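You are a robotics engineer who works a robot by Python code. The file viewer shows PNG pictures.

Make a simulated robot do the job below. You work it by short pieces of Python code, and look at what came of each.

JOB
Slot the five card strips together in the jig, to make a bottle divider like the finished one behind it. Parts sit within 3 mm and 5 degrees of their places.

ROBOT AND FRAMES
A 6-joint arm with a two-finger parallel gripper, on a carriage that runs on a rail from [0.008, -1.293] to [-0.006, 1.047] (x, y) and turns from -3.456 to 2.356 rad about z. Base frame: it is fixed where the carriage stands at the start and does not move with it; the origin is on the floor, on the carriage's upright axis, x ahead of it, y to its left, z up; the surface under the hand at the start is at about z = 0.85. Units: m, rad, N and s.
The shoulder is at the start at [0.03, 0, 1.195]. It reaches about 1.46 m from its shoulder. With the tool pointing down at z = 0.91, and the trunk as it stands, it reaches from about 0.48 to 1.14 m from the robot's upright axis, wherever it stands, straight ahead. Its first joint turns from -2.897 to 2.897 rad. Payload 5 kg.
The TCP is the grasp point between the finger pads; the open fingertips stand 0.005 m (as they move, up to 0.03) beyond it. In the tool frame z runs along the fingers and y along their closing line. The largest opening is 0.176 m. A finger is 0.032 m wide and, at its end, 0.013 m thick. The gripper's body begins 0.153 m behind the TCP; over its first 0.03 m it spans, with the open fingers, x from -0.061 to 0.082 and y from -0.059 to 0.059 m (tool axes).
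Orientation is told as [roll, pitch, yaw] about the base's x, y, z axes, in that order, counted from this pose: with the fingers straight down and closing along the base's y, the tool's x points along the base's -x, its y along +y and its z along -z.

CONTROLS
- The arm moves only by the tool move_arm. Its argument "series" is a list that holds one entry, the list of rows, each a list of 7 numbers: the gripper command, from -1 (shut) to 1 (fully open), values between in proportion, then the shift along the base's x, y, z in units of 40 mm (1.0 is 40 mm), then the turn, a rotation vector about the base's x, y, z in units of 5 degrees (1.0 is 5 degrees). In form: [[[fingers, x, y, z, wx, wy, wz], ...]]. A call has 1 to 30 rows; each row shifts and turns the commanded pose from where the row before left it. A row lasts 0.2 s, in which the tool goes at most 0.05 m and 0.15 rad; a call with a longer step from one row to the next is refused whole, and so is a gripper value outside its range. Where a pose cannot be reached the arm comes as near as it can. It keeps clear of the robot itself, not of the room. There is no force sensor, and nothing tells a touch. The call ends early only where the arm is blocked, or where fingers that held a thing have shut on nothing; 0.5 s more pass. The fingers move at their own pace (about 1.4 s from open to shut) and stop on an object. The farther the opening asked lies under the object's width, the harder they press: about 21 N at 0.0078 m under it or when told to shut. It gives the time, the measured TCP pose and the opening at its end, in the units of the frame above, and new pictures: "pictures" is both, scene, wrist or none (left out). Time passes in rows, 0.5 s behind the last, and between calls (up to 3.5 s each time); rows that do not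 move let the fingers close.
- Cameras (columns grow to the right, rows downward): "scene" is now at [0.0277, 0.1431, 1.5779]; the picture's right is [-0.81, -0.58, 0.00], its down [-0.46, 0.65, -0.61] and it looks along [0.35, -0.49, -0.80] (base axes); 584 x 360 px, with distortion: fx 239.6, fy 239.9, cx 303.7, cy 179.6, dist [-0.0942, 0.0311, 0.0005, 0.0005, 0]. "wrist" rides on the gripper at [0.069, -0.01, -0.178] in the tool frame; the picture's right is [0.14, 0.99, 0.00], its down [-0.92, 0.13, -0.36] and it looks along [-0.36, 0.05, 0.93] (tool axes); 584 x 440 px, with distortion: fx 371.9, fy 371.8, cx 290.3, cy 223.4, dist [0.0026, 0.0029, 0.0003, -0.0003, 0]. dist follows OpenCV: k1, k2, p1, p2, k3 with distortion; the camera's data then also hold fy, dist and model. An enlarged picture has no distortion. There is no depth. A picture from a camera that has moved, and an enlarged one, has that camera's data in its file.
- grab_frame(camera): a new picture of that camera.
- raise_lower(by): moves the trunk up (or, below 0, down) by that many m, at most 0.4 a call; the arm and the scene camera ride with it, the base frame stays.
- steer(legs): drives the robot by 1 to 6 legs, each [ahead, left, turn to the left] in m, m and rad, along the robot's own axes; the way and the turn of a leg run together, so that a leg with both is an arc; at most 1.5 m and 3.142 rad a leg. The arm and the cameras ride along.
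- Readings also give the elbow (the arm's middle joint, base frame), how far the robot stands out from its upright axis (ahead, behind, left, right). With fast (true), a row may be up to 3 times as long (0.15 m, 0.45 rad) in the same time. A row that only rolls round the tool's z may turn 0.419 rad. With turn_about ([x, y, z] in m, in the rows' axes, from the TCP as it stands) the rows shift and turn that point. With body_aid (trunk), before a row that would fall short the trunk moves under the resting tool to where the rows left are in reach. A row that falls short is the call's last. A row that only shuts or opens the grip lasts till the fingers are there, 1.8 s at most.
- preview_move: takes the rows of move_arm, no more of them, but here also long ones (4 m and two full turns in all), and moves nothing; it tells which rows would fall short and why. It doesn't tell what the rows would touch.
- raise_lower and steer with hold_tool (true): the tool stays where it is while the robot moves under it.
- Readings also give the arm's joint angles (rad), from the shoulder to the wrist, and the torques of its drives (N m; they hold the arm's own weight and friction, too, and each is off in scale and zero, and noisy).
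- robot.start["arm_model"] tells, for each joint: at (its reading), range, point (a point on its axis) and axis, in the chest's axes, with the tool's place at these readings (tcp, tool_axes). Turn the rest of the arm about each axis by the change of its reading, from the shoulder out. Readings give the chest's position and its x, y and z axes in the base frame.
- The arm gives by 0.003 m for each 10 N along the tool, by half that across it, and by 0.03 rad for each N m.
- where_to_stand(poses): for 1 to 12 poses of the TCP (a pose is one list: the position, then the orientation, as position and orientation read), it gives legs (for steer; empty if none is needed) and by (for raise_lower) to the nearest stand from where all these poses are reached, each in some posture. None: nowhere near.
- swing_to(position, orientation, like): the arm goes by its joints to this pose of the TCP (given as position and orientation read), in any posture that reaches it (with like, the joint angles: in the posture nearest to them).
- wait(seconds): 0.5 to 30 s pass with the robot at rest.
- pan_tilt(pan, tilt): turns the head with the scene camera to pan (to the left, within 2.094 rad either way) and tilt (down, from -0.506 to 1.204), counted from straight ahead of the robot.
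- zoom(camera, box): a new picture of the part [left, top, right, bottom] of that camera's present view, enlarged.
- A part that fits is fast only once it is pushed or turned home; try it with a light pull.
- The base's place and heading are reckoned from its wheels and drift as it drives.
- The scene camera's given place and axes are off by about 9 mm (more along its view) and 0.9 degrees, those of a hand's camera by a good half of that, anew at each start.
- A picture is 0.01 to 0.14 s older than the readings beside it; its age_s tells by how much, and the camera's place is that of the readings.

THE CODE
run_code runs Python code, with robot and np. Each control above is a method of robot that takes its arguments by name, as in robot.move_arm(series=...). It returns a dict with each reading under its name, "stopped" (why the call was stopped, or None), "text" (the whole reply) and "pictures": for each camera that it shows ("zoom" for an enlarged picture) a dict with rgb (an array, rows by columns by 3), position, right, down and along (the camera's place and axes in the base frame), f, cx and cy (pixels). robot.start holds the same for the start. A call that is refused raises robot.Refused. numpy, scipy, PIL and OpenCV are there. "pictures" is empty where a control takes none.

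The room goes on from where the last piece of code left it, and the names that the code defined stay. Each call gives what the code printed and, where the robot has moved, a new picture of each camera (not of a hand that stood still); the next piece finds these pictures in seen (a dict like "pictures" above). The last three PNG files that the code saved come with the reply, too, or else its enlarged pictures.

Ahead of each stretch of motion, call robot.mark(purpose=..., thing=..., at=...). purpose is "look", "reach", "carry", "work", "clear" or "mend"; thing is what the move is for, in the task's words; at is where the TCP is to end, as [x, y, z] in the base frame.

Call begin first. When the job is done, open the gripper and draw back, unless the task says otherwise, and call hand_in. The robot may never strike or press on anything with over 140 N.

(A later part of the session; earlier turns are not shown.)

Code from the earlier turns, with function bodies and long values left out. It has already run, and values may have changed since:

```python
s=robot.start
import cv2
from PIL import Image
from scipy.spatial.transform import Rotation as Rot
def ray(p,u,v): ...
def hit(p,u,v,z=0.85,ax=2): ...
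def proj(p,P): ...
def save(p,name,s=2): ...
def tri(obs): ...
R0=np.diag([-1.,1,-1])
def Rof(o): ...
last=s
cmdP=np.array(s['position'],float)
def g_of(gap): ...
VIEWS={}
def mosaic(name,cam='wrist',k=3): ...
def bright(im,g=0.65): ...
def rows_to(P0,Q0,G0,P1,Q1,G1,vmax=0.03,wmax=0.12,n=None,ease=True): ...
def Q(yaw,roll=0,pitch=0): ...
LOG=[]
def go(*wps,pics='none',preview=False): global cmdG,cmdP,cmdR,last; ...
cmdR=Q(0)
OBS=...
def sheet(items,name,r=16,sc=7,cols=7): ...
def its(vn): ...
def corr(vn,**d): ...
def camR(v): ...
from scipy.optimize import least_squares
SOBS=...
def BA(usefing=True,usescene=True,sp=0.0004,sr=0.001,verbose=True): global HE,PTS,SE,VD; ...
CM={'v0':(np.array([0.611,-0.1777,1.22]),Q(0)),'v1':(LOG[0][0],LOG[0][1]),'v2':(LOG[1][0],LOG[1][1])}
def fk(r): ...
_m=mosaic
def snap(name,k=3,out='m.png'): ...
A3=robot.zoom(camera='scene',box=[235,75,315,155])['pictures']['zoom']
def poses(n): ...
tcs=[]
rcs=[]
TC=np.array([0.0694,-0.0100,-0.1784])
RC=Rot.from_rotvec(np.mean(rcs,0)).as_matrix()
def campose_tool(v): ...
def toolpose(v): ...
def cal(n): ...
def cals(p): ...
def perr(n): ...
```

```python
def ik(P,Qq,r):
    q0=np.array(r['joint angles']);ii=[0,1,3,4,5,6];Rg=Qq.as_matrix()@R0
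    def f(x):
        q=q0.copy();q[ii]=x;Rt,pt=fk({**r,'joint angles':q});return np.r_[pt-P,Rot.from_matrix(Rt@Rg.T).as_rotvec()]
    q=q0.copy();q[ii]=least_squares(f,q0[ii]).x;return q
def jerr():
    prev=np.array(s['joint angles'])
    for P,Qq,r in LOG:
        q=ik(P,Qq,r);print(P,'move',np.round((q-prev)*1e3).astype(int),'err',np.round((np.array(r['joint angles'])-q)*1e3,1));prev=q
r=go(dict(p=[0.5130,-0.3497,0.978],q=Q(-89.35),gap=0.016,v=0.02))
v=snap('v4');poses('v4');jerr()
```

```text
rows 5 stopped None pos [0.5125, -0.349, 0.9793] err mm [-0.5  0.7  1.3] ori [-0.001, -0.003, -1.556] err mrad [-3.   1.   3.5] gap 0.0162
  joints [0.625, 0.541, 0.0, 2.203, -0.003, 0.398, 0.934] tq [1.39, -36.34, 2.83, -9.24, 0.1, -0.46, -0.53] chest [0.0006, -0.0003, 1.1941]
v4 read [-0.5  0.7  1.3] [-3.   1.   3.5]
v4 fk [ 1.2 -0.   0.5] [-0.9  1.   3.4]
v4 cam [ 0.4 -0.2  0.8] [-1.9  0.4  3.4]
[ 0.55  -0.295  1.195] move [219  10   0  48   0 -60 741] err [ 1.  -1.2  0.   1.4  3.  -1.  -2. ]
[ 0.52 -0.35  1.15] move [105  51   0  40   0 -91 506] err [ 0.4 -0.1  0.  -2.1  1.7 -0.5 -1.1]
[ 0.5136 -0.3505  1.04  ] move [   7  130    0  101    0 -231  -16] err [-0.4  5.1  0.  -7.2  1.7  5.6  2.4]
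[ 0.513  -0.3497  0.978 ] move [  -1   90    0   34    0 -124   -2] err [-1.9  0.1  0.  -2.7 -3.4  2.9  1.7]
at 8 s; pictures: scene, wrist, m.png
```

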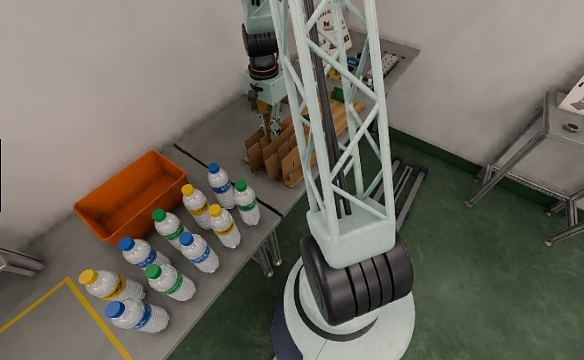

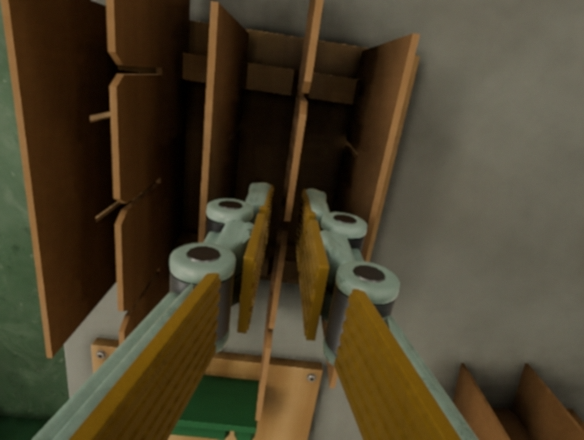

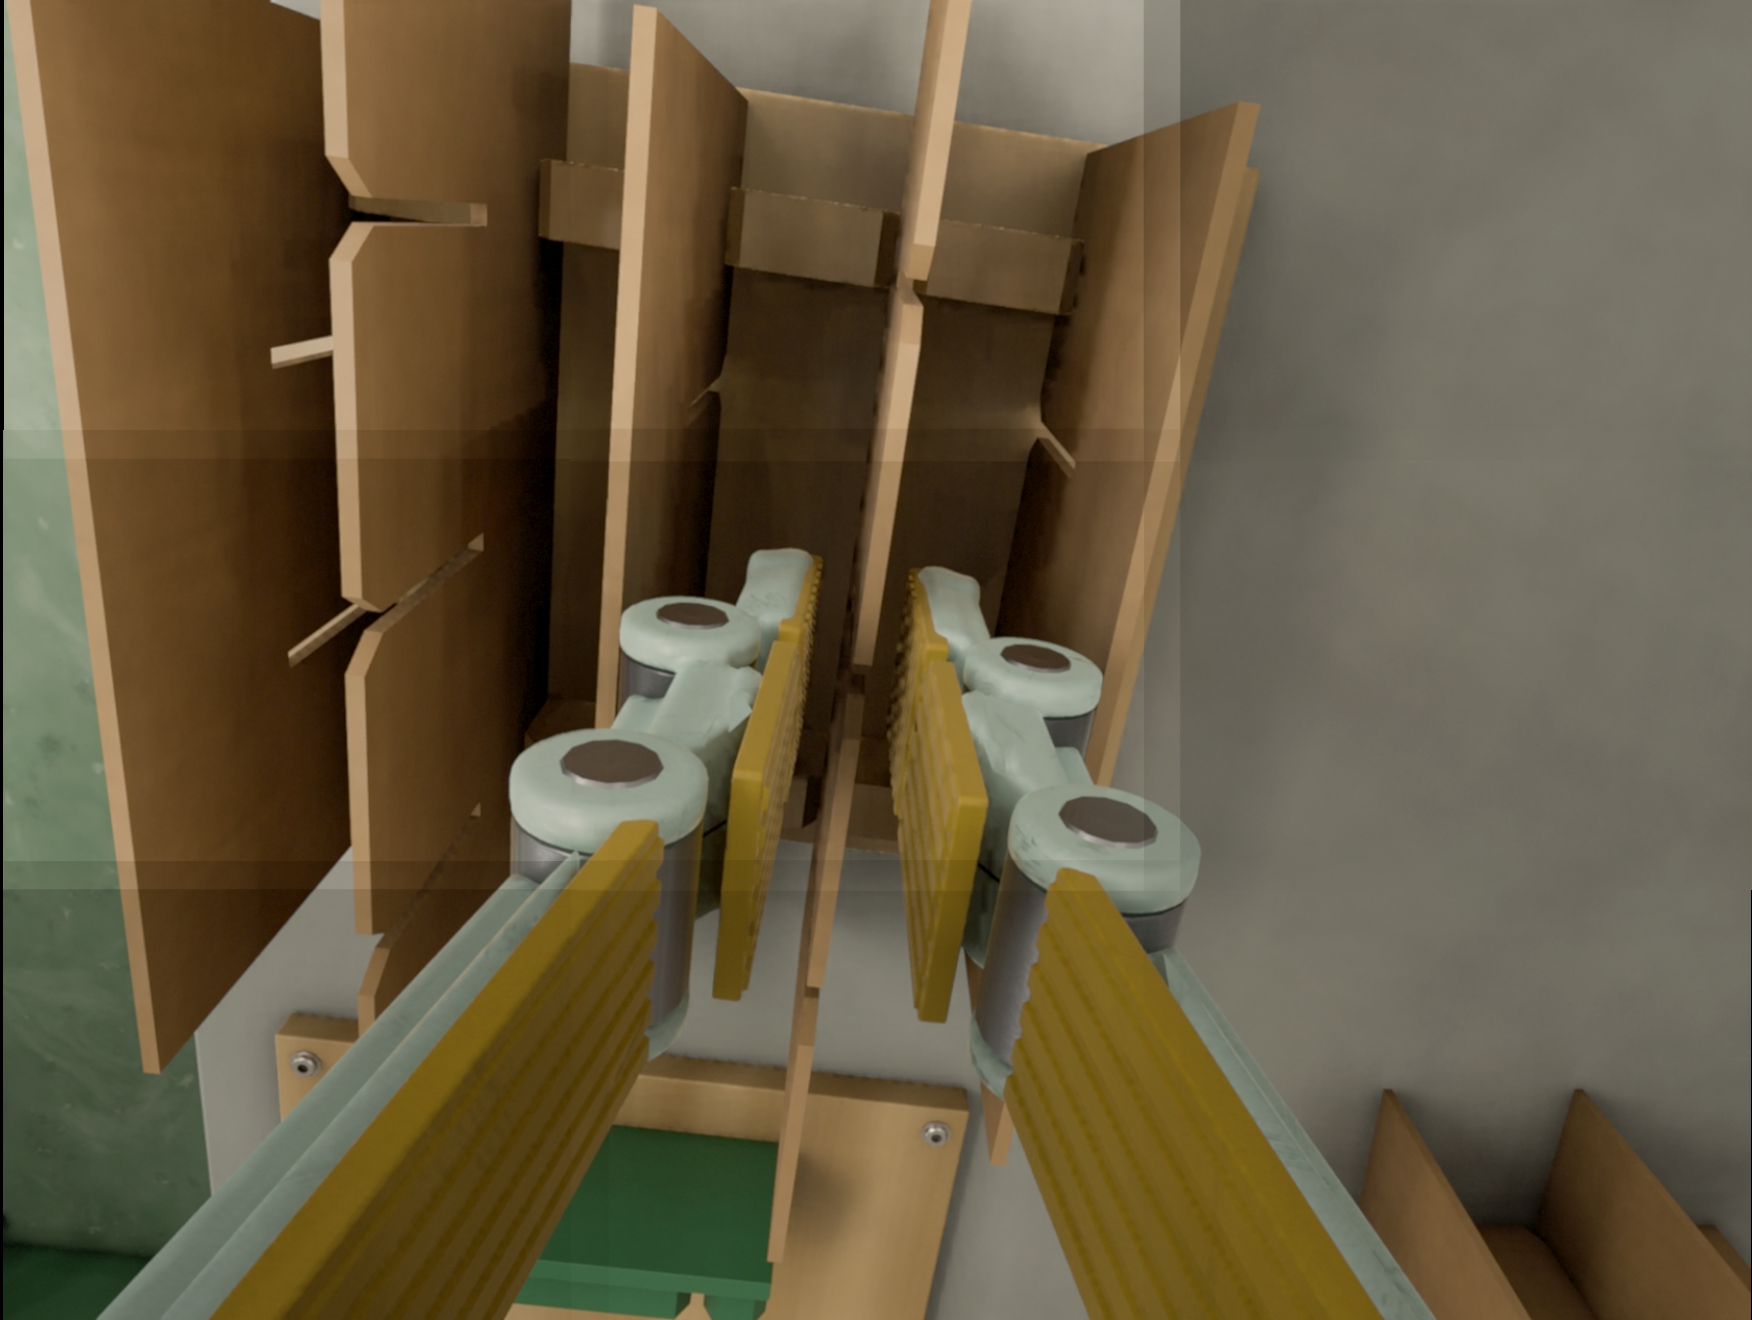

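```python
def screw(vn,u,v,r=7):
    g=VIEWS[vn]['rgb'].astype(np.float32).mean(2)
    gb=cv2.GaussianBlur(g,(0,0),2.0);u0,v0=int(round(u)),int(round(v))
    w=gb[v0-4:v0+5,u0-4:u0+5];j,i=np.unravel_index(w.argmin(),w.shape);u0+=i-4;v0+=j-4
    a,b,c=gb[v0,u0-1:u0+2];du=0.5*(a-c)/(a-2*b+c);a,b,c=gb[v0-1:v0+2,u0];dv=0.5*(a-c)/(a-2*b+c)
    return (float(u0+du),float(v0+dv))
OBS['v4']=dict(S1b=(152,1073),S3a=(646,6),S5a=(1249,103),S5b=(998,1165),L4b=(775,1262),JS1=screw('v4',935,1136),JS2=screw('v4',303,1067),L2s1=(479,215),L4c1=(924,246),L4c2=(910,344))
r=go(dict(gap=0,n=1))
v=snap('v5')
sheet(its('v4')+[('v5',k,uv) for k,uv in OBS['v4'].items()],'a.png',cols=5)
```

```text
rows 1 stopped None pos [0.5125, -0.349, 0.9794] err mm [-0.5  0.7  1.4] ori [-0.001, -0.003, -1.556] err mrad [-3.   1.   3.5] gap 0.003
  joints [0.625, 0.541, 0.0, 2.203, -0.003, 0.398, 0.935] tq [1.84, -35.3, 3.65, -9.51, 0.14, -0.34, -0.46] chest [0.0007, -0.0004, 1.194]
at 9 s; pictures: scene, wrist, m.png, a.png
```

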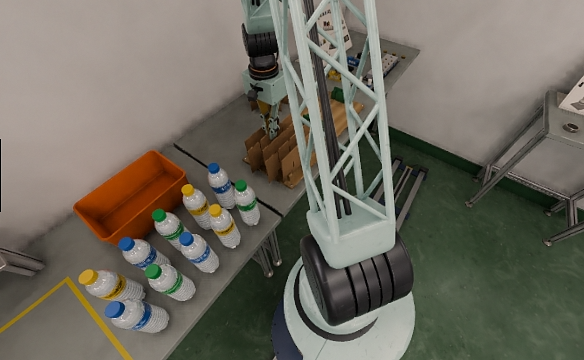

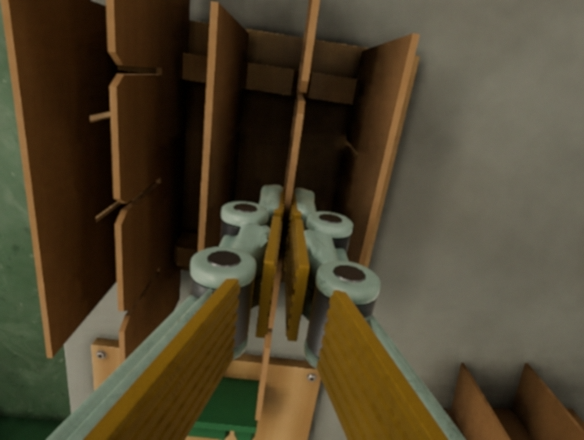

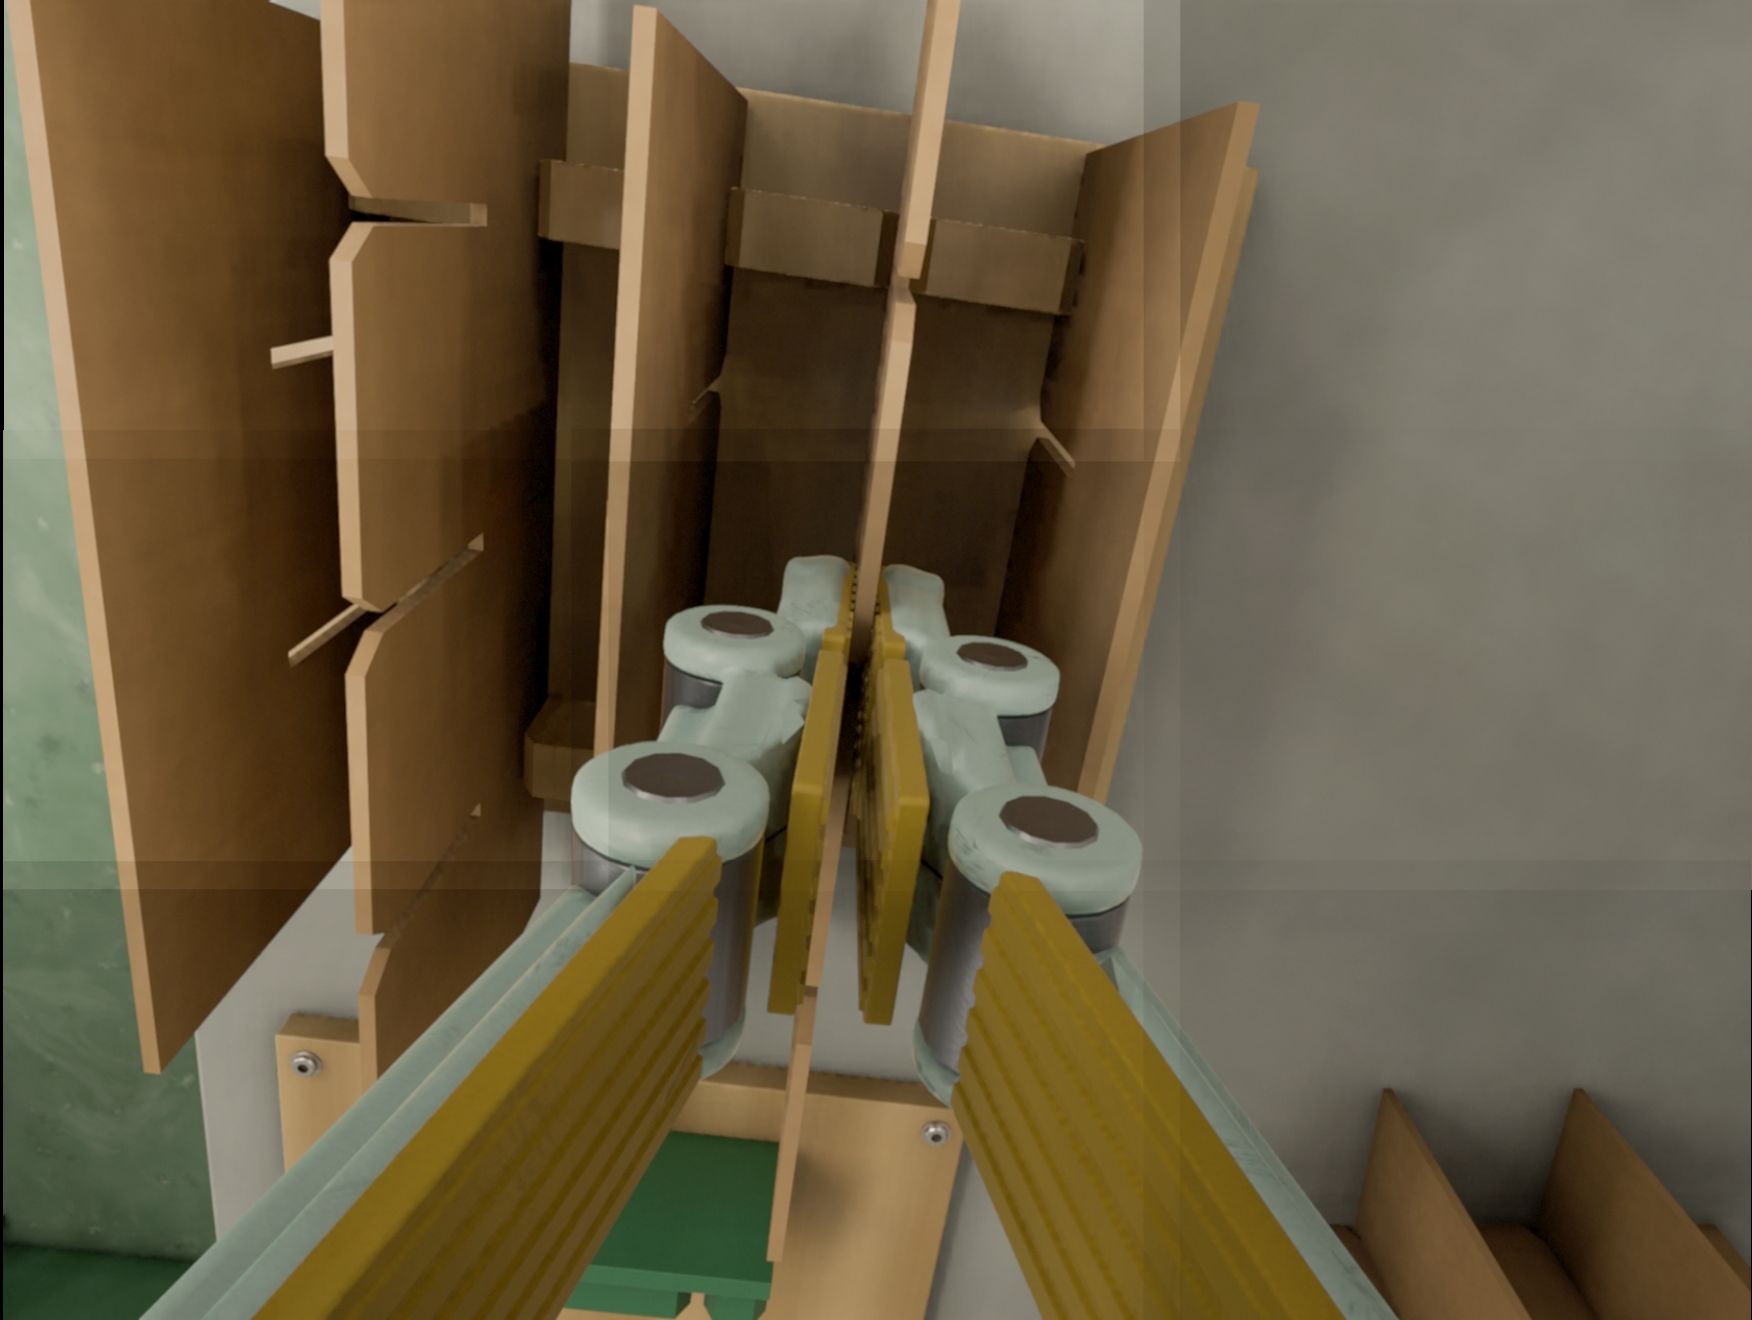

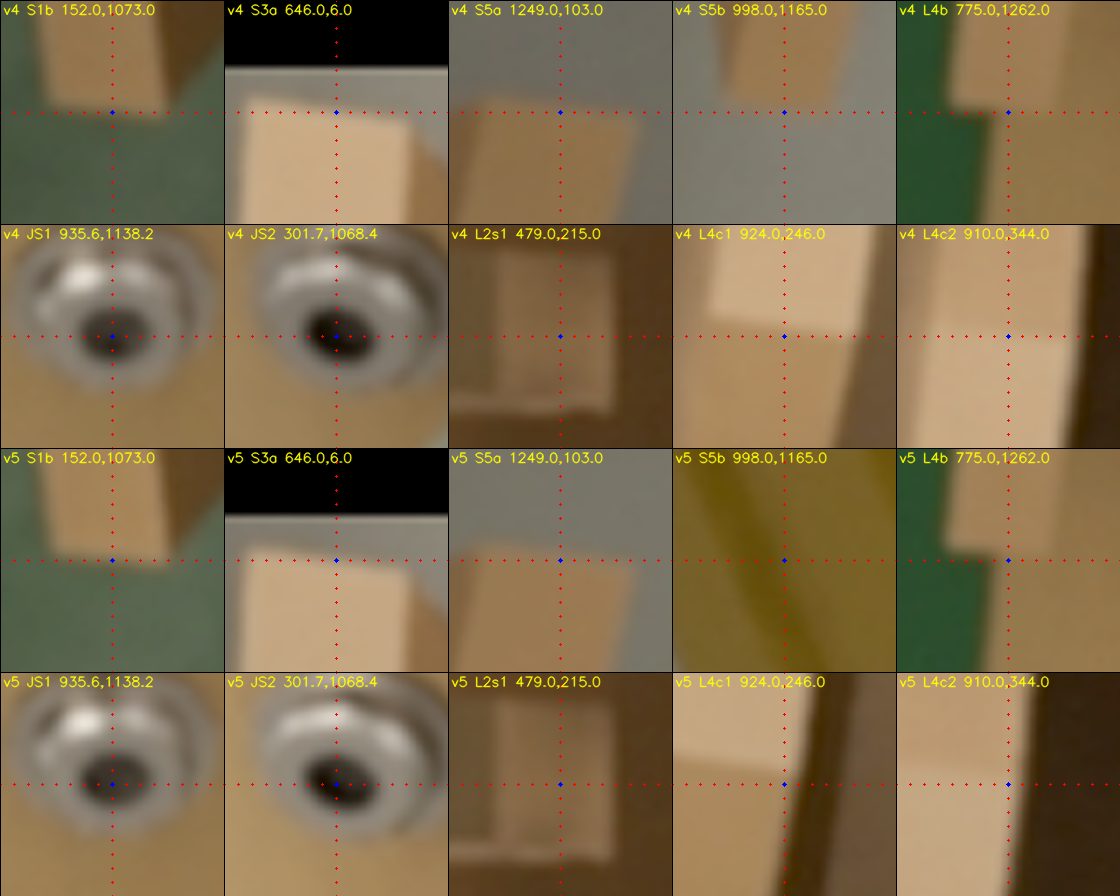

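```python
corr('v4',S1b=(-.6,0),S3a=(-1.1,-.5),S5a=(.4,-.6),S5b=(-.6,-1),L4b=(-.8,-.3),L2s1=(-.7,-.6),L4c1=(.1,-1.7),L4c2=(-.7,-.5))
for n in ['v0','v1','v2','v3']:
    for k in OBS[n]:
        if k[:2] in('JS',): OBS[n][k]=screw(n,*OBS[n][k])
BA(sp=0.00035,sr=0.0007);perr('v4')
c4=cal('v4')
for k in ['L4a','L4b']: print(k,c4['Rt'].T@(PTS[k]-c4['pt']))
robot.mark(purpose='carry',thing='first long card strip',at=[0.498,-0.71,0.98])
r=go(dict(p=[0.5133,-0.3497,1.03],v=0.02),dict(p=[0.5125,-0.365,1.055],n=1),dict(p=[0.511,-0.395,1.066],n=1),dict(p=[0.4985,-0.62,1.066],q=Q(-89.5),v=0.035,ease=False))
v=snap('v6')
A6=robot.zoom(camera='scene',box=[285,70,375,160])['pictures']['zoom'];save(bright(A6['rgb']),'a.png')
```

```text
v0 rms 0.26 {} [ 0.06 -0.19  0.16 -0.37  0.15  0.11]
v1 rms 0.25 {} [ 0.3   0.03  0.15  0.22 -0.75 -0.41]
v2 rms 0.21 {} [-0.16  0.02 -0.27 -0.38  0.32  1.14]
v3 rms 0.14 {} [-0.42  0.41 -0.21  0.16  0.1  -0.03]
v4 rms 0.15 {} [ 0.19 -0.24  0.16  0.19  0.05 -0.38]
scene rms 0.40
scene rms 0.45
fing [[1.2, -0.8], [-0.1, -1.5], [0.5, 0.9], [0.1, 1.2]] [ 0.775  -0.0596 -0.6697]
he [ 4.6773  3.1398  3.9623 -1.4541 -7.0578  5.022 ] sd [0.46 0.32 2.   0.95 1.05 1.7 ] se [ -1.6906   4.3194   2.5023  -7.6185   9.6228 -11.7281] cost 21.661507008722943
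D1 [ 0.6693 -0.5996  0.9651] [ 9.7 20.3 22.8]
D2 [ 0.6792 -0.6652  0.9652] [ 8.3 19.6 18.5]
D3 [ 0.7236 -0.5244  0.967 ] [0.9 1.2 2.4]
JS1 [ 0.5688 -0.5548  0.8627] [0.5 1.2 2.6]
JS2 [ 0.3587 -0.5568  0.8623] [0.8 1.1 2.5]
JS4 [ 0.361  -0.8681  0.8614] [1.3 3.3 3.3]
L2a [ 0.4286 -0.2203  0.9797] [0.4 0.4 2.6]
L2s1 [ 0.4291 -0.2852  0.9174] [0.7 0.4 3. ]
L4a [ 0.5129 -0.2197  0.9794] [0.3 0.3 2.4]
L4b [ 0.5153 -0.4811  0.9797] [0.4 0.8 2.2]
L4c1 [ 0.5135 -0.2773  0.9796] [0.3 0.4 2.5]
L4c2 [ 0.5136 -0.2914  0.9784] [0.3 0.4 3.7]
L4c3 [ 0.5141 -0.3435  0.9795] [0.3 0.6 2.7]
RC1 [ 0.5961 -0.2494  0.8584] [0.5 0.4 2.7]
RC2 [ 0.5976 -0.4491  0.86  ] [0.6 1.4 3.5]
RS1 [ 0.5861 -0.2596  0.8632] [0.4 0.4 2.6]
RS2 [ 0.5878 -0.4396  0.8628] [0.6 1.3 3.5]
S1a [ 0.387  -0.2538  0.9792] [0.6 0.4 2.5]
S1b [ 0.3891 -0.4486  0.9801] [0.5 0.7 2.2]
S3a [ 0.471  -0.2529  0.9787] [0.3 0.3 2.3]
S3b [ 0.4728 -0.4493  0.9775] [0.4 1.  2.7]
S5a [ 0.5552 -0.2524  0.9797] [0.3 0.3 2.3]
S5b [ 0.5571 -0.4476  0.9795] [0.4 0.7 2.2]
W1 [ 0.5185 -0.5654  0.916 ] [0.5 1.5 2.7]
W2 [ 0.5185 -0.5741  0.9142] [0.6 1.6 2.7]
W5 [ 0.5184 -0.5588  0.8734] [ 0.7  9.3 14.8]
v4 true-cmd [ 0.6 -0.4  0.9] [-1.7  0.4  3. ]
L4a [ 0.1304  0.0011 -0.0007]
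L4b [-0.131  -0.0002 -0.0005]
rows 13 stopped None pos [0.5003, -0.6213, 1.0668] err mm [ 1.8 -1.3  0.8] ori [0.001, 0.008, -1.558] err mrad [ 8.  -0.9  4.1] gap 0.003
  joints [0.925, 0.618, 0.0, 1.73, 0.005, 0.799, 0.628] tq [3.35, -43.12, 2.33, -15.38, 0.57, 0.31, -0.84] chest [0.0009, -0.0002, 1.194]
at 12 s; pictures: scene, wrist, m.png, a.png
```

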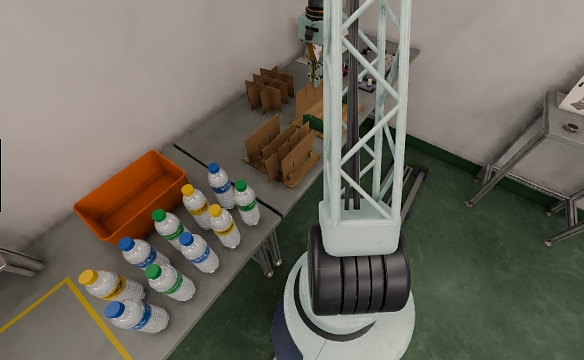

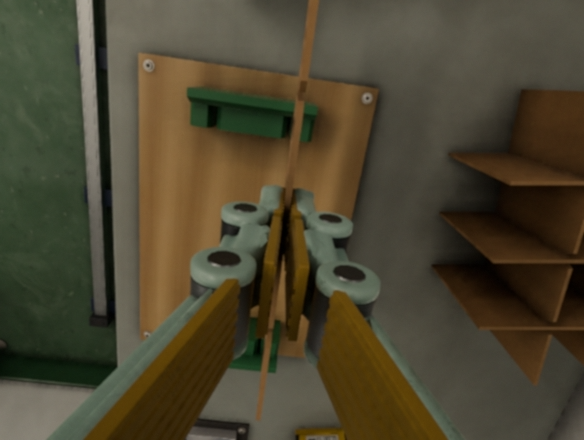

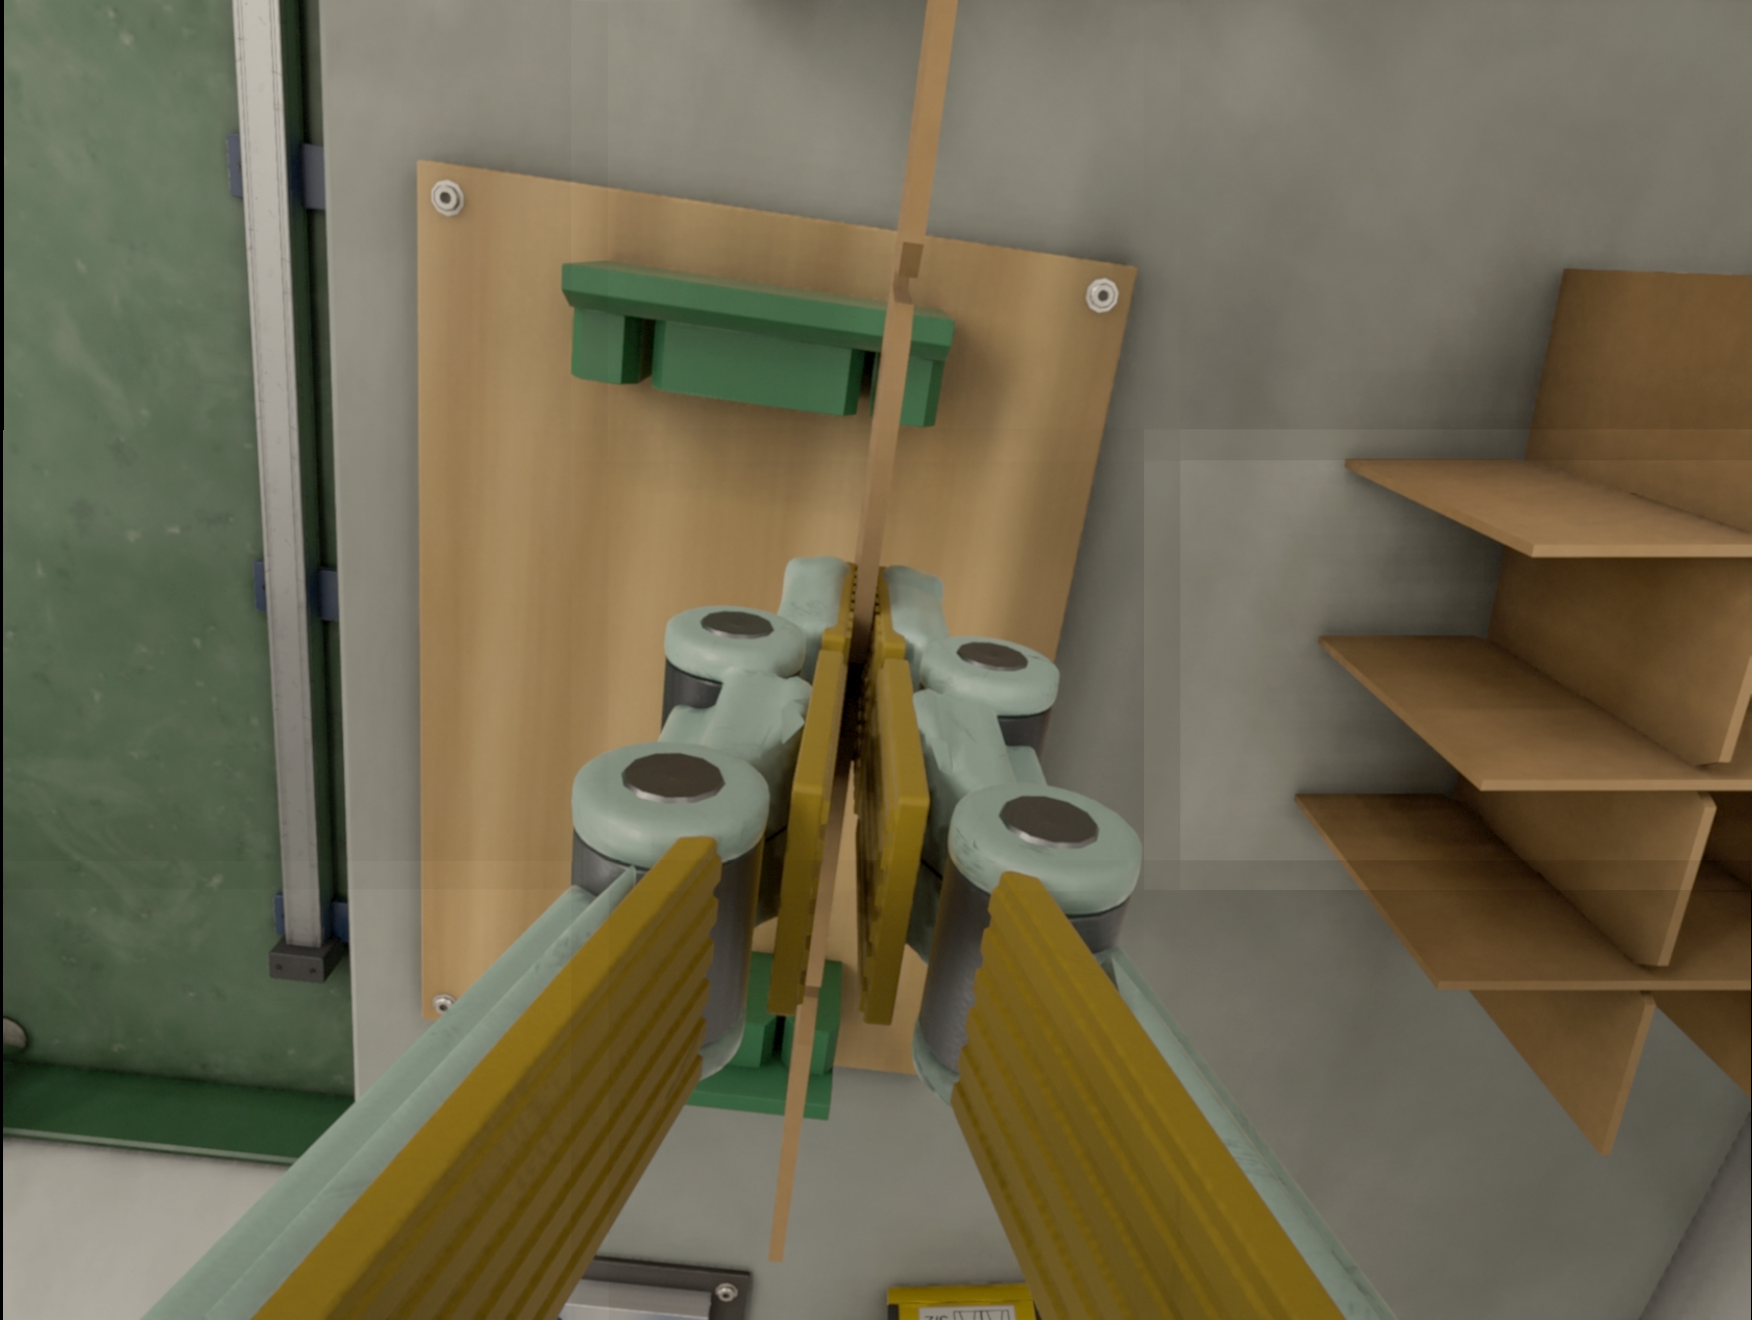

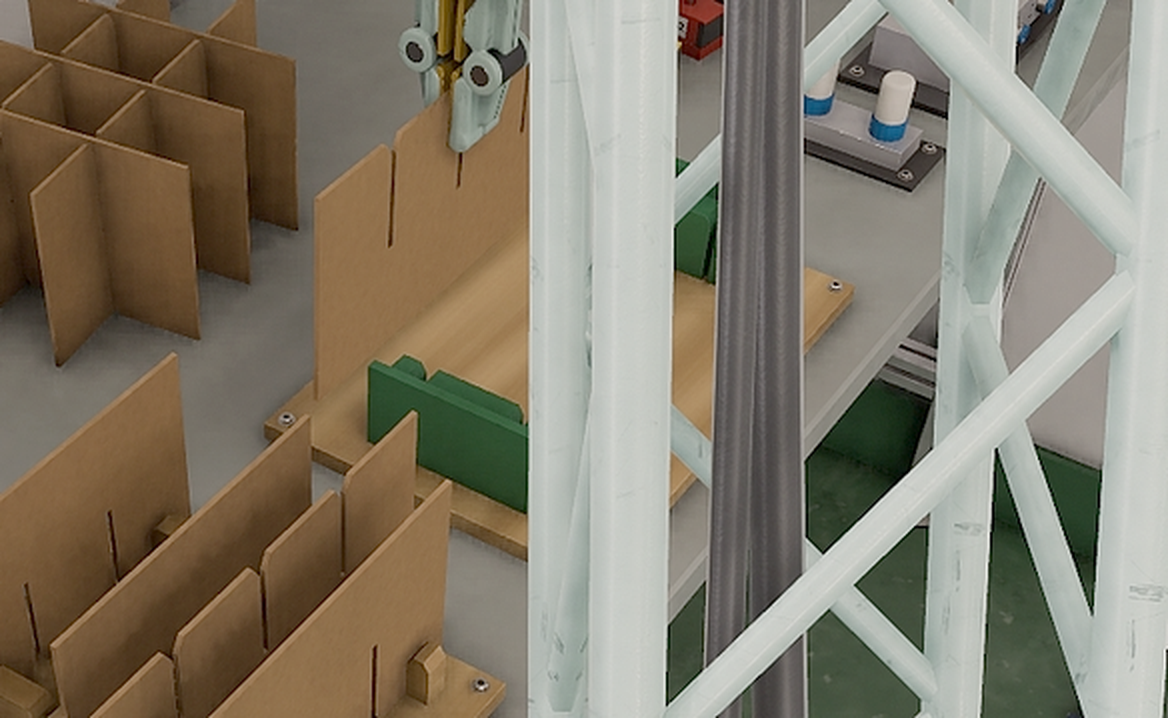

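```python
def crop(vn,box,name,sc=3,g=0.55,pts=None):
    l,t,r_,b=box;im=bright(VIEWS[vn]['rgb'],g)
    M=np.array([[sc,0,-l*sc],[0,sc,-t*sc]],float)
    o=cv2.warpAffine(im,M,(int((r_-l)*sc),int((b-t)*sc)),flags=cv2.INTER_CUBIC)
    if pts is not None:
        for u,v in pts: cv2.circle(o,(int(round((u-l)*sc)),int(round((v-t)*sc))),2,(255,0,0),-1)
    if name: Image.fromarray(o).save(name)
    return o
crop('v6',[550,240,970,440],'a.png',4)
crop('v6',[670,930,870,1130],'b.png',5)
Image.fromarray(np.vstack([crop('v2',[530,830,830,1000],None,5),crop('v2',[530,1220,830,1320],None,5)])).save('c.png')
```

```text
at 12 s; pictures: a.png, b.png, c.png
```

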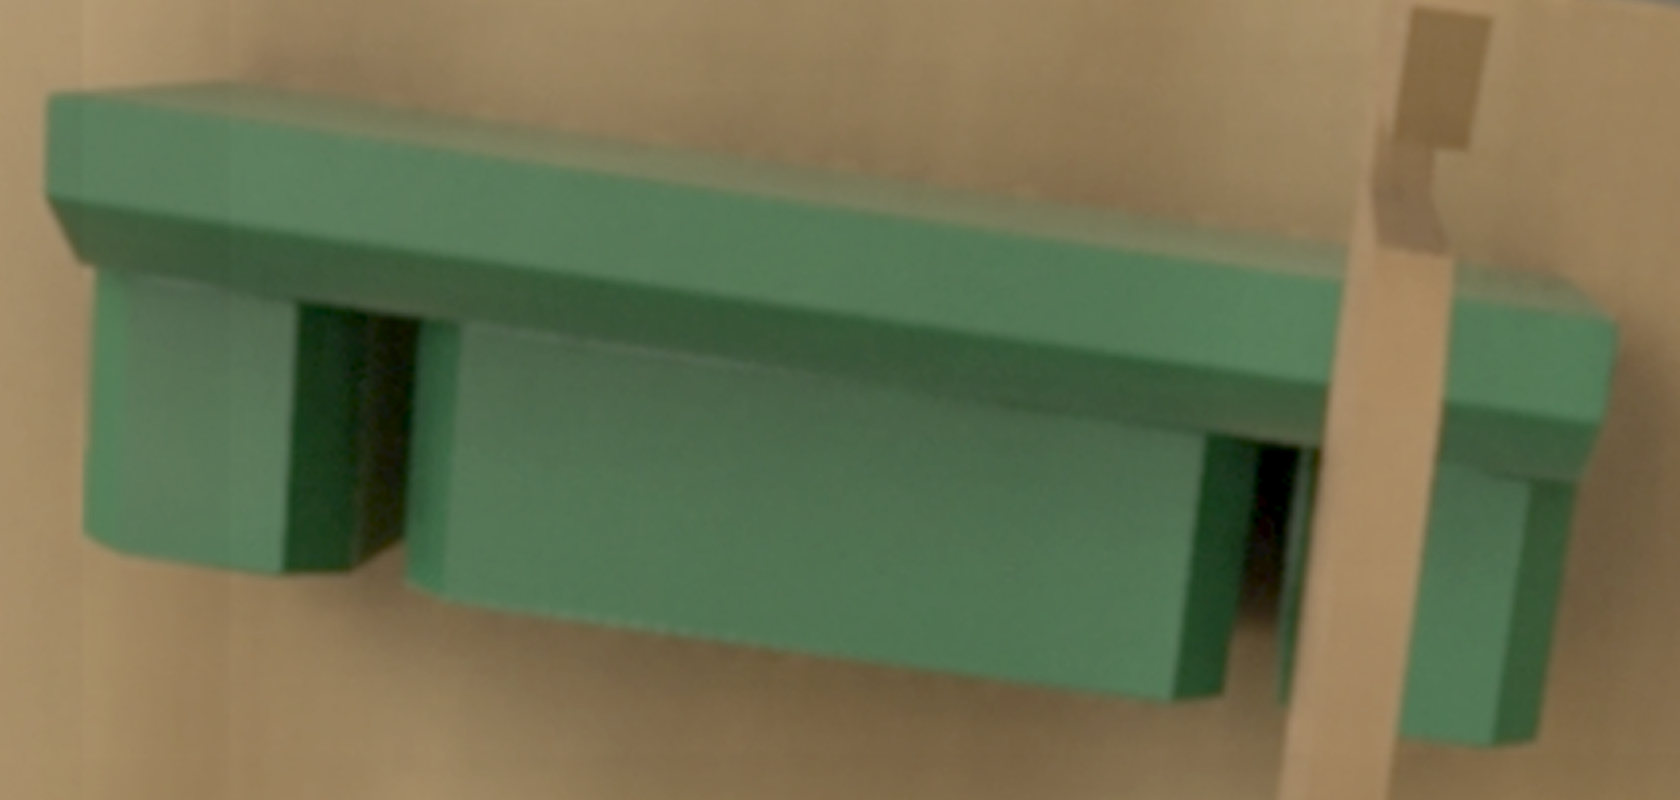

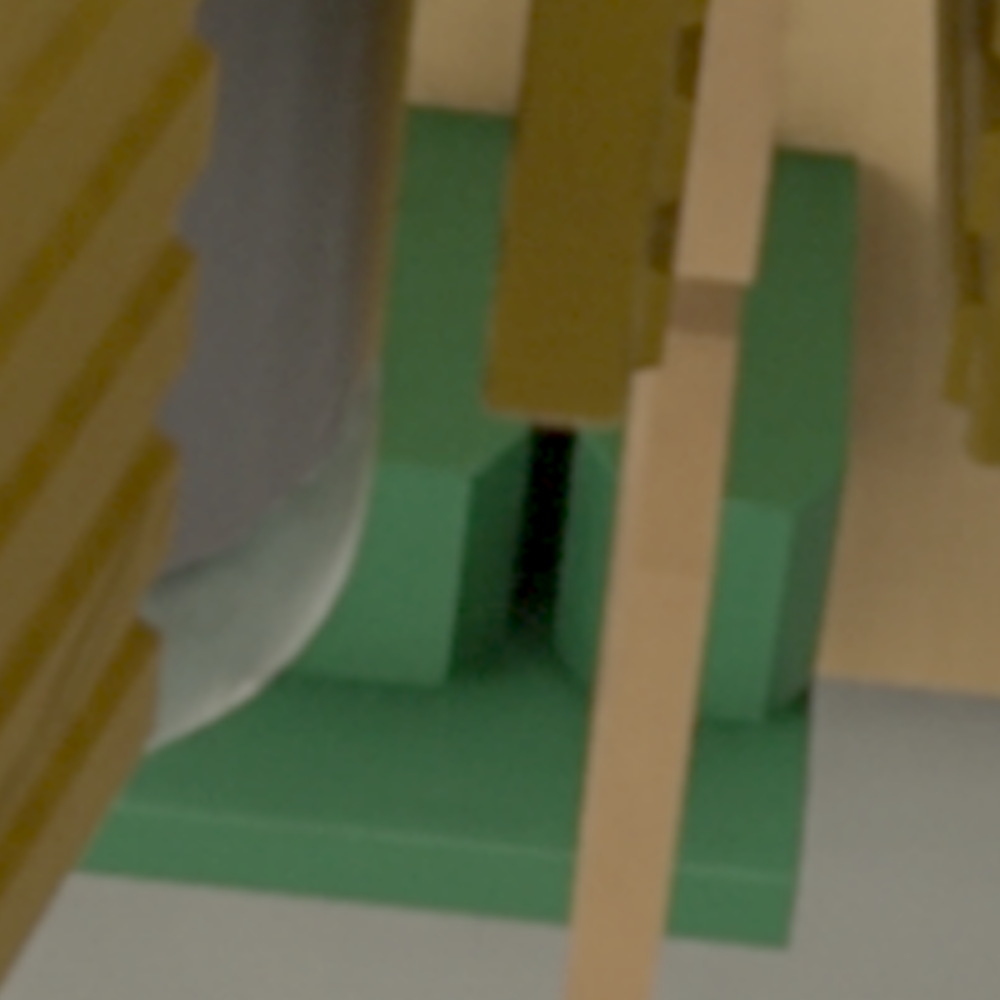

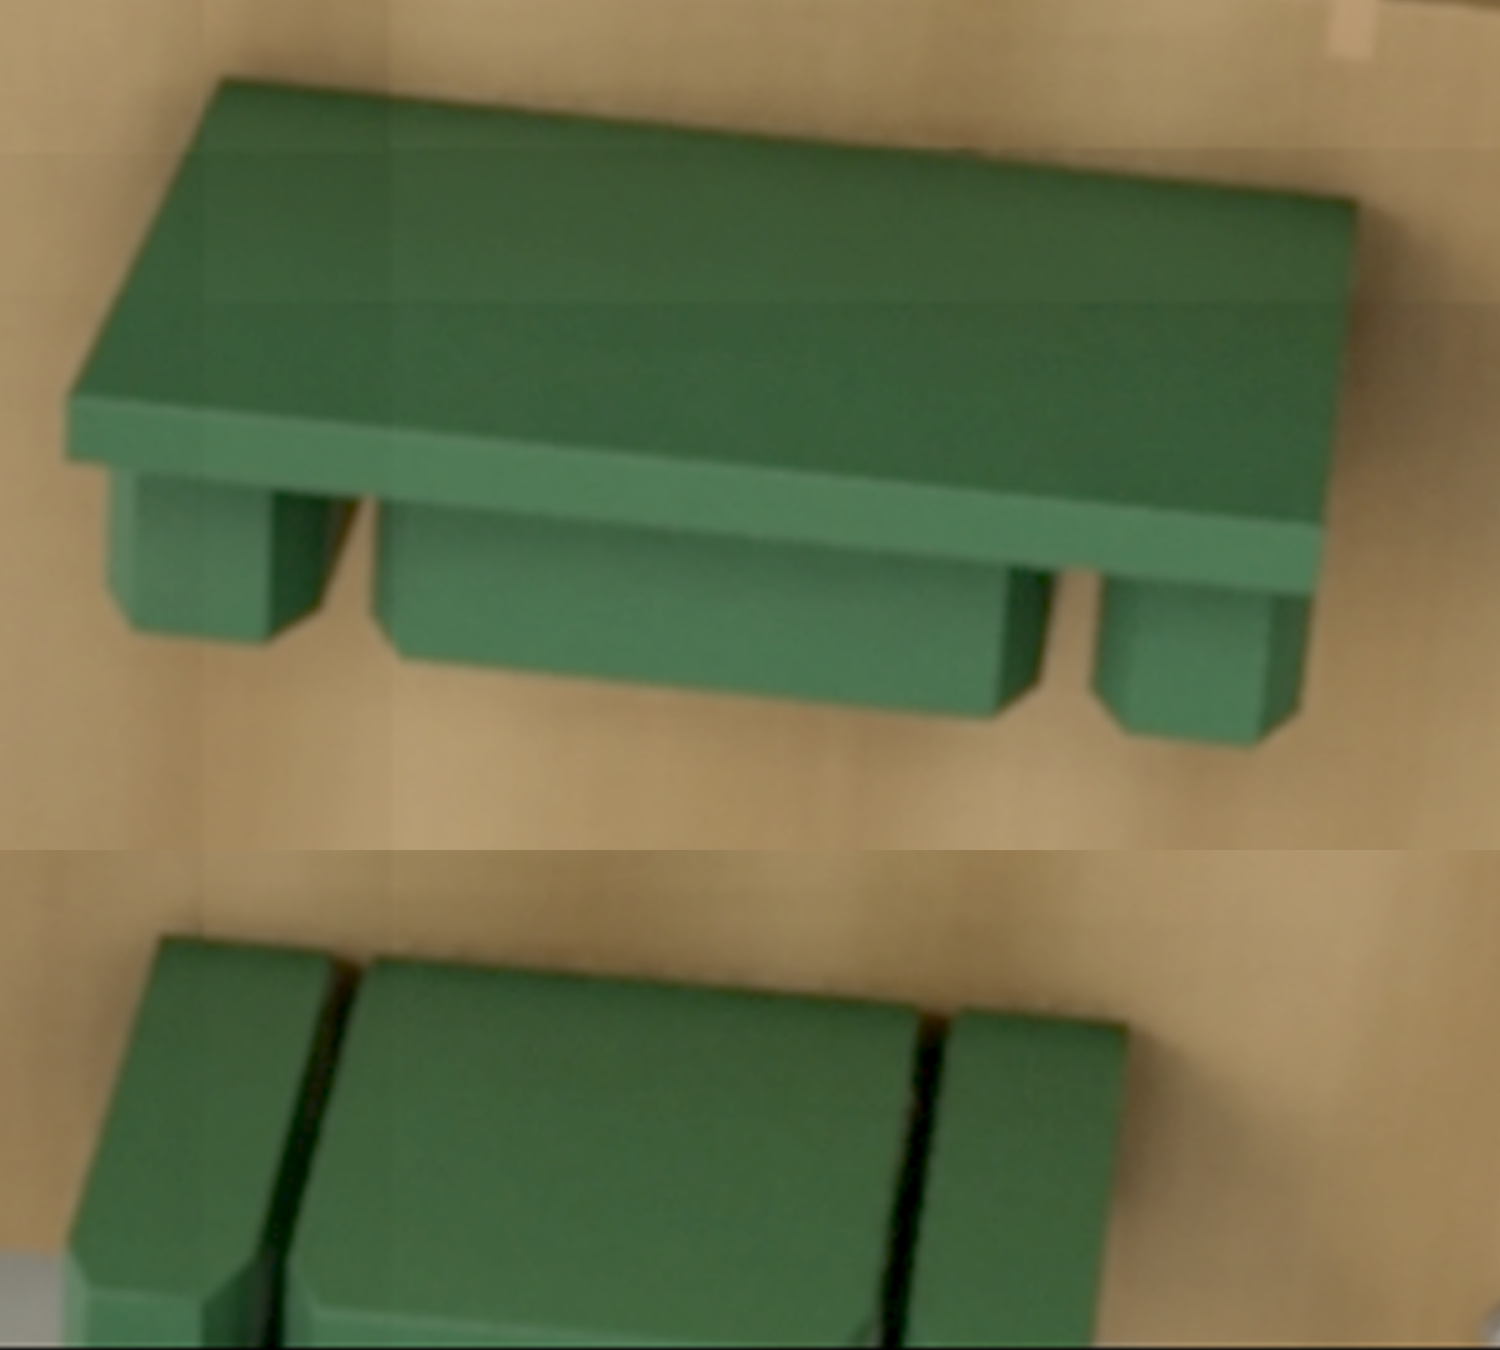

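```python
def addc(vn,o,sc,**d): OBS.setdefault(vn,{}).update({k:(o[0]+u/sc,o[1]+v/sc) for k,(u,v) in d.items()})
addc('v6',(550,240),4,W3=(49,94),W4=(46,194),W1=(1618,321),W2=(1602,424),G1=(122,553),G2=(282,575),G3=(443,597),G4=(1171,700),G6=(1492,746),G2b=(354,570),G3b=(405,578),G4b=(1222,693),G5b=(1278,701))
addc('v2',(530,830),5,G1=(131,632),G2=(268,645),G3=(401,658),G4=(995,720),G5=(1125,734),G6=(1257,747),G2b=(321,607),G3b=(370,612),G4b=(1039,683),G5b=(1090,688))
addc('v6',(670,930),5,F1=(789,947),F2=(797,875),FG4=(473,474),FG6=(790,508),FB=(858,157))
addc('v2',(530,1220),5,FB=(1129,174))
OBS['v6'].update(JS1=screw('v6',1102,295),JS2=screw('v6',446,197),JS4=screw('v6',443,1007))
OBS['v1'].update(FB=(202,1064),F1=(116.5,1168.5))
SOBS.append((A6,dict(JS1=(286,417),JS4=(836,284),RS4=(481,684),S1b=(448,482),S3b=(307,417),S5b=(173,353),S3a=(53,647))))
BA(sp=0.00035,sr=0.0007);perr('v6')
c6=cal('v6')
for k,zz in [('F1',PTS['W1'][2]),('F2',PTS['W1'][2]),('FG4',PTS['G4'][2]),('FG6',PTS['G4'][2])]: print(k,hit(c6,*OBS['v6'][k],zz))
print('JS3',hit(cal('v1'),*OBS['v1']['JS3'],PTS['JS1'][2]))
```

```text
v0 rms 0.27 {} [ 0.11 -0.26  0.15 -0.45  0.15  0.06]
v1 rms 0.31 {} [ 0.31  0.01  0.17  0.24 -0.58 -0.77]
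v2 rms 0.25 {} [-0.25  0.1  -0.22 -0.68  0.41  1.02]
v3 rms 0.14 {} [-0.53  0.43 -0.19  0.15  0.16 -0.18]
v4 rms 0.17 {} [ 0.07 -0.23  0.19  0.21  0.11 -0.56]
v6 rms 0.18 {} [ 0.2  -0.02 -0.11  0.16 -0.4   0.6 ]
scene rms 0.46
scene rms 0.40
scene rms 0.63
fing [[1.2, -0.2], [0.1, -1.0], [0.7, 0.3], [0.4, 0.8]] [ 0.7868 -0.0119 -0.5829]
he [ 4.7577  3.2215  3.9635 -1.3967 -7.2457  6.2251] sd [0.44 0.28 1.98 0.86 0.94 1.16] se [  0.0867   4.5453   4.3932  -6.5606  11.7133 -13.4601] cost 33.10256298356292
D1 [ 0.6665 -0.5949  0.9708] [ 9.2 19.4 21.8]
D2 [ 0.6766 -0.6605  0.9699] [ 7.8 18.5 17.4]
D3 [ 0.7233 -0.5248  0.967 ] [0.8 1.  2.3]
F1 [ 0.5209 -0.8582  0.9106] [0.7 2.  2.7]
FB [ 0.5203 -0.8241  0.8588] [0.6 1.5 2.5]
G1 [ 0.4128 -0.5993  0.9044] [0.4 0.6 2.2]
G2 [ 0.4247 -0.5992  0.9044] [0.4 0.6 2.2]
G2b [ 0.4286 -0.5989  0.8983] [0.4 0.6 2.2]
G3 [ 0.4366 -0.599   0.9043] [0.4 0.6 2.2]
G3b [ 0.4326 -0.599   0.8983] [0.4 0.6 2.2]
G4 [ 0.4907 -0.5986  0.9045] [0.4 0.6 2.2]
G4b [ 0.4944 -0.5984  0.8988] [0.4 0.6 2.2]
G5b [ 0.4988 -0.5984  0.8987] [0.4 0.6 2.2]
G6 [ 0.5149 -0.5985  0.9045] [0.4 0.6 2.2]
JS1 [ 0.5684 -0.555   0.8625] [0.4 0.6 2.1]
JS2 [ 0.3583 -0.5565  0.8626] [0.4 0.5 2.1]
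JS4 [ 0.3596 -0.8688  0.8612] [0.8 1.6 2.5]
L2a [ 0.4287 -0.2201  0.9801] [0.4 0.4 2.5]
L2s1 [ 0.429  -0.285   0.9174] [0.7 0.4 2.9]
L4a [ 0.5129 -0.2197  0.9797] [0.3 0.3 2.3]
L4b [ 0.515  -0.4811  0.9796] [0.3 0.6 2.1]
L4c1 [ 0.5135 -0.2772  0.9798] [0.3 0.3 2.4]
L4c2 [ 0.5136 -0.2914  0.9784] [0.3 0.4 3.6]
L4c3 [ 0.514  -0.3434  0.9797] [0.3 0.6 2.6]
RC1 [ 0.596  -0.2495  0.8585] [0.5 0.4 2.6]
RC2 [ 0.5974 -0.4494  0.8598] [0.6 1.3 3.4]
RS1 [ 0.5861 -0.2597  0.8632] [0.4 0.4 2.5]
RS2 [ 0.5876 -0.4398  0.8626] [0.5 1.2 3.4]
S1a [ 0.3871 -0.2536  0.9796] [0.5 0.4 2.4]
S1b [ 0.3888 -0.4485  0.98  ] [0.4 0.5 2.1]
S3a [ 0.4711 -0.2528  0.979 ] [0.3 0.3 2.2]
S3b [ 0.4726 -0.4489  0.9782] [0.3 0.8 2.4]
S5a [ 0.5552 -0.2524  0.9799] [0.3 0.3 2.2]
S5b [ 0.5568 -0.4476  0.9796] [0.3 0.6 2.1]
W1 [ 0.5181 -0.5666  0.9146] [0.4 0.5 2.1]
W2 [ 0.5181 -0.5736  0.9148] [0.4 0.6 2.1]
W3 [ 0.4088 -0.5676  0.9146] [0.4 0.5 2.2]
W4 [ 0.4088 -0.5742  0.9146] [0.4 0.5 2.2]
W5 [ 0.518  -0.5604  0.871 ] [ 0.5  9.4 14.9]
v6 true-cmd [ 1.1 -1.2  0.6] [ 6.4 -0.1  5.1]
F1 [ 0.5205 -0.8544  0.9146]
F2 [ 0.5202 -0.8475  0.9146]
FG4 [ 0.4924 -0.823   0.9045]
FG6 [ 0.516  -0.8227  0.9045]
JS3 [ 0.5706 -0.8654  0.8625]
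at 12 s; pictures: none, as the robot has not moved
```

```python
def toolcam(n):
    v=VIEWS[n];Rc=Rot.from_rotvec(HE[3:]).as_matrix()@RC
    return dict(position=TC+HE[:3],right=Rc[:,0],down=Rc[:,1],along=Rc[:,2],f=v['f'],cx=v['cx'],cy=v['cy'])
tcm=toolcam('v5')
print(hit(tcm,773.6,1260.8,-0.0006),hit(tcm,916,243,-0.0006))
r=go(dict(p=[0.4974,-0.70,1.06],q=Q(-89.6),v=0.03,ease=False),dict(p=[0.4973,-0.7105,1.052],n=1),dict(p=[0.4973,-0.7105,1.044],n=1))
v=snap('v7');poses('v7')
A7=robot.zoom(camera='scene',box=[285,70,375,160])['pictures']['zoom'];save(bright(A7['rgb']),'a.png')
```

```text
[-0.1306 -0.0006 -0.0006] [ 0.0729 -0.0002 -0.0006]
rows 5 stopped None pos [0.4963, -0.7102, 1.0435] err mm [-1.   0.3 -0.5] ori [0.001, 0.001, -1.562] err mrad [ 1.  -1.   1.8] gap 0.003
  joints [0.99, 0.726, 0.0, 1.559, 0.0, 0.857, 0.572] tq [1.59, -48.53, 3.36, -15.73, 0.13, -0.29, -0.42] chest [0.0007, -0.0004, 1.194]
v7 read [-1.   0.3 -0.5] [ 1.  -1.   1.8]
v7 fk [-0.3 -0.2 -1.2] [0.3 0.4 2. ]
v7 cam [-0.8  0.  -0.5] [ 0.9 -0.3  1.7]
at 13 s; pictures: scene, wrist, m.png, a.png
```

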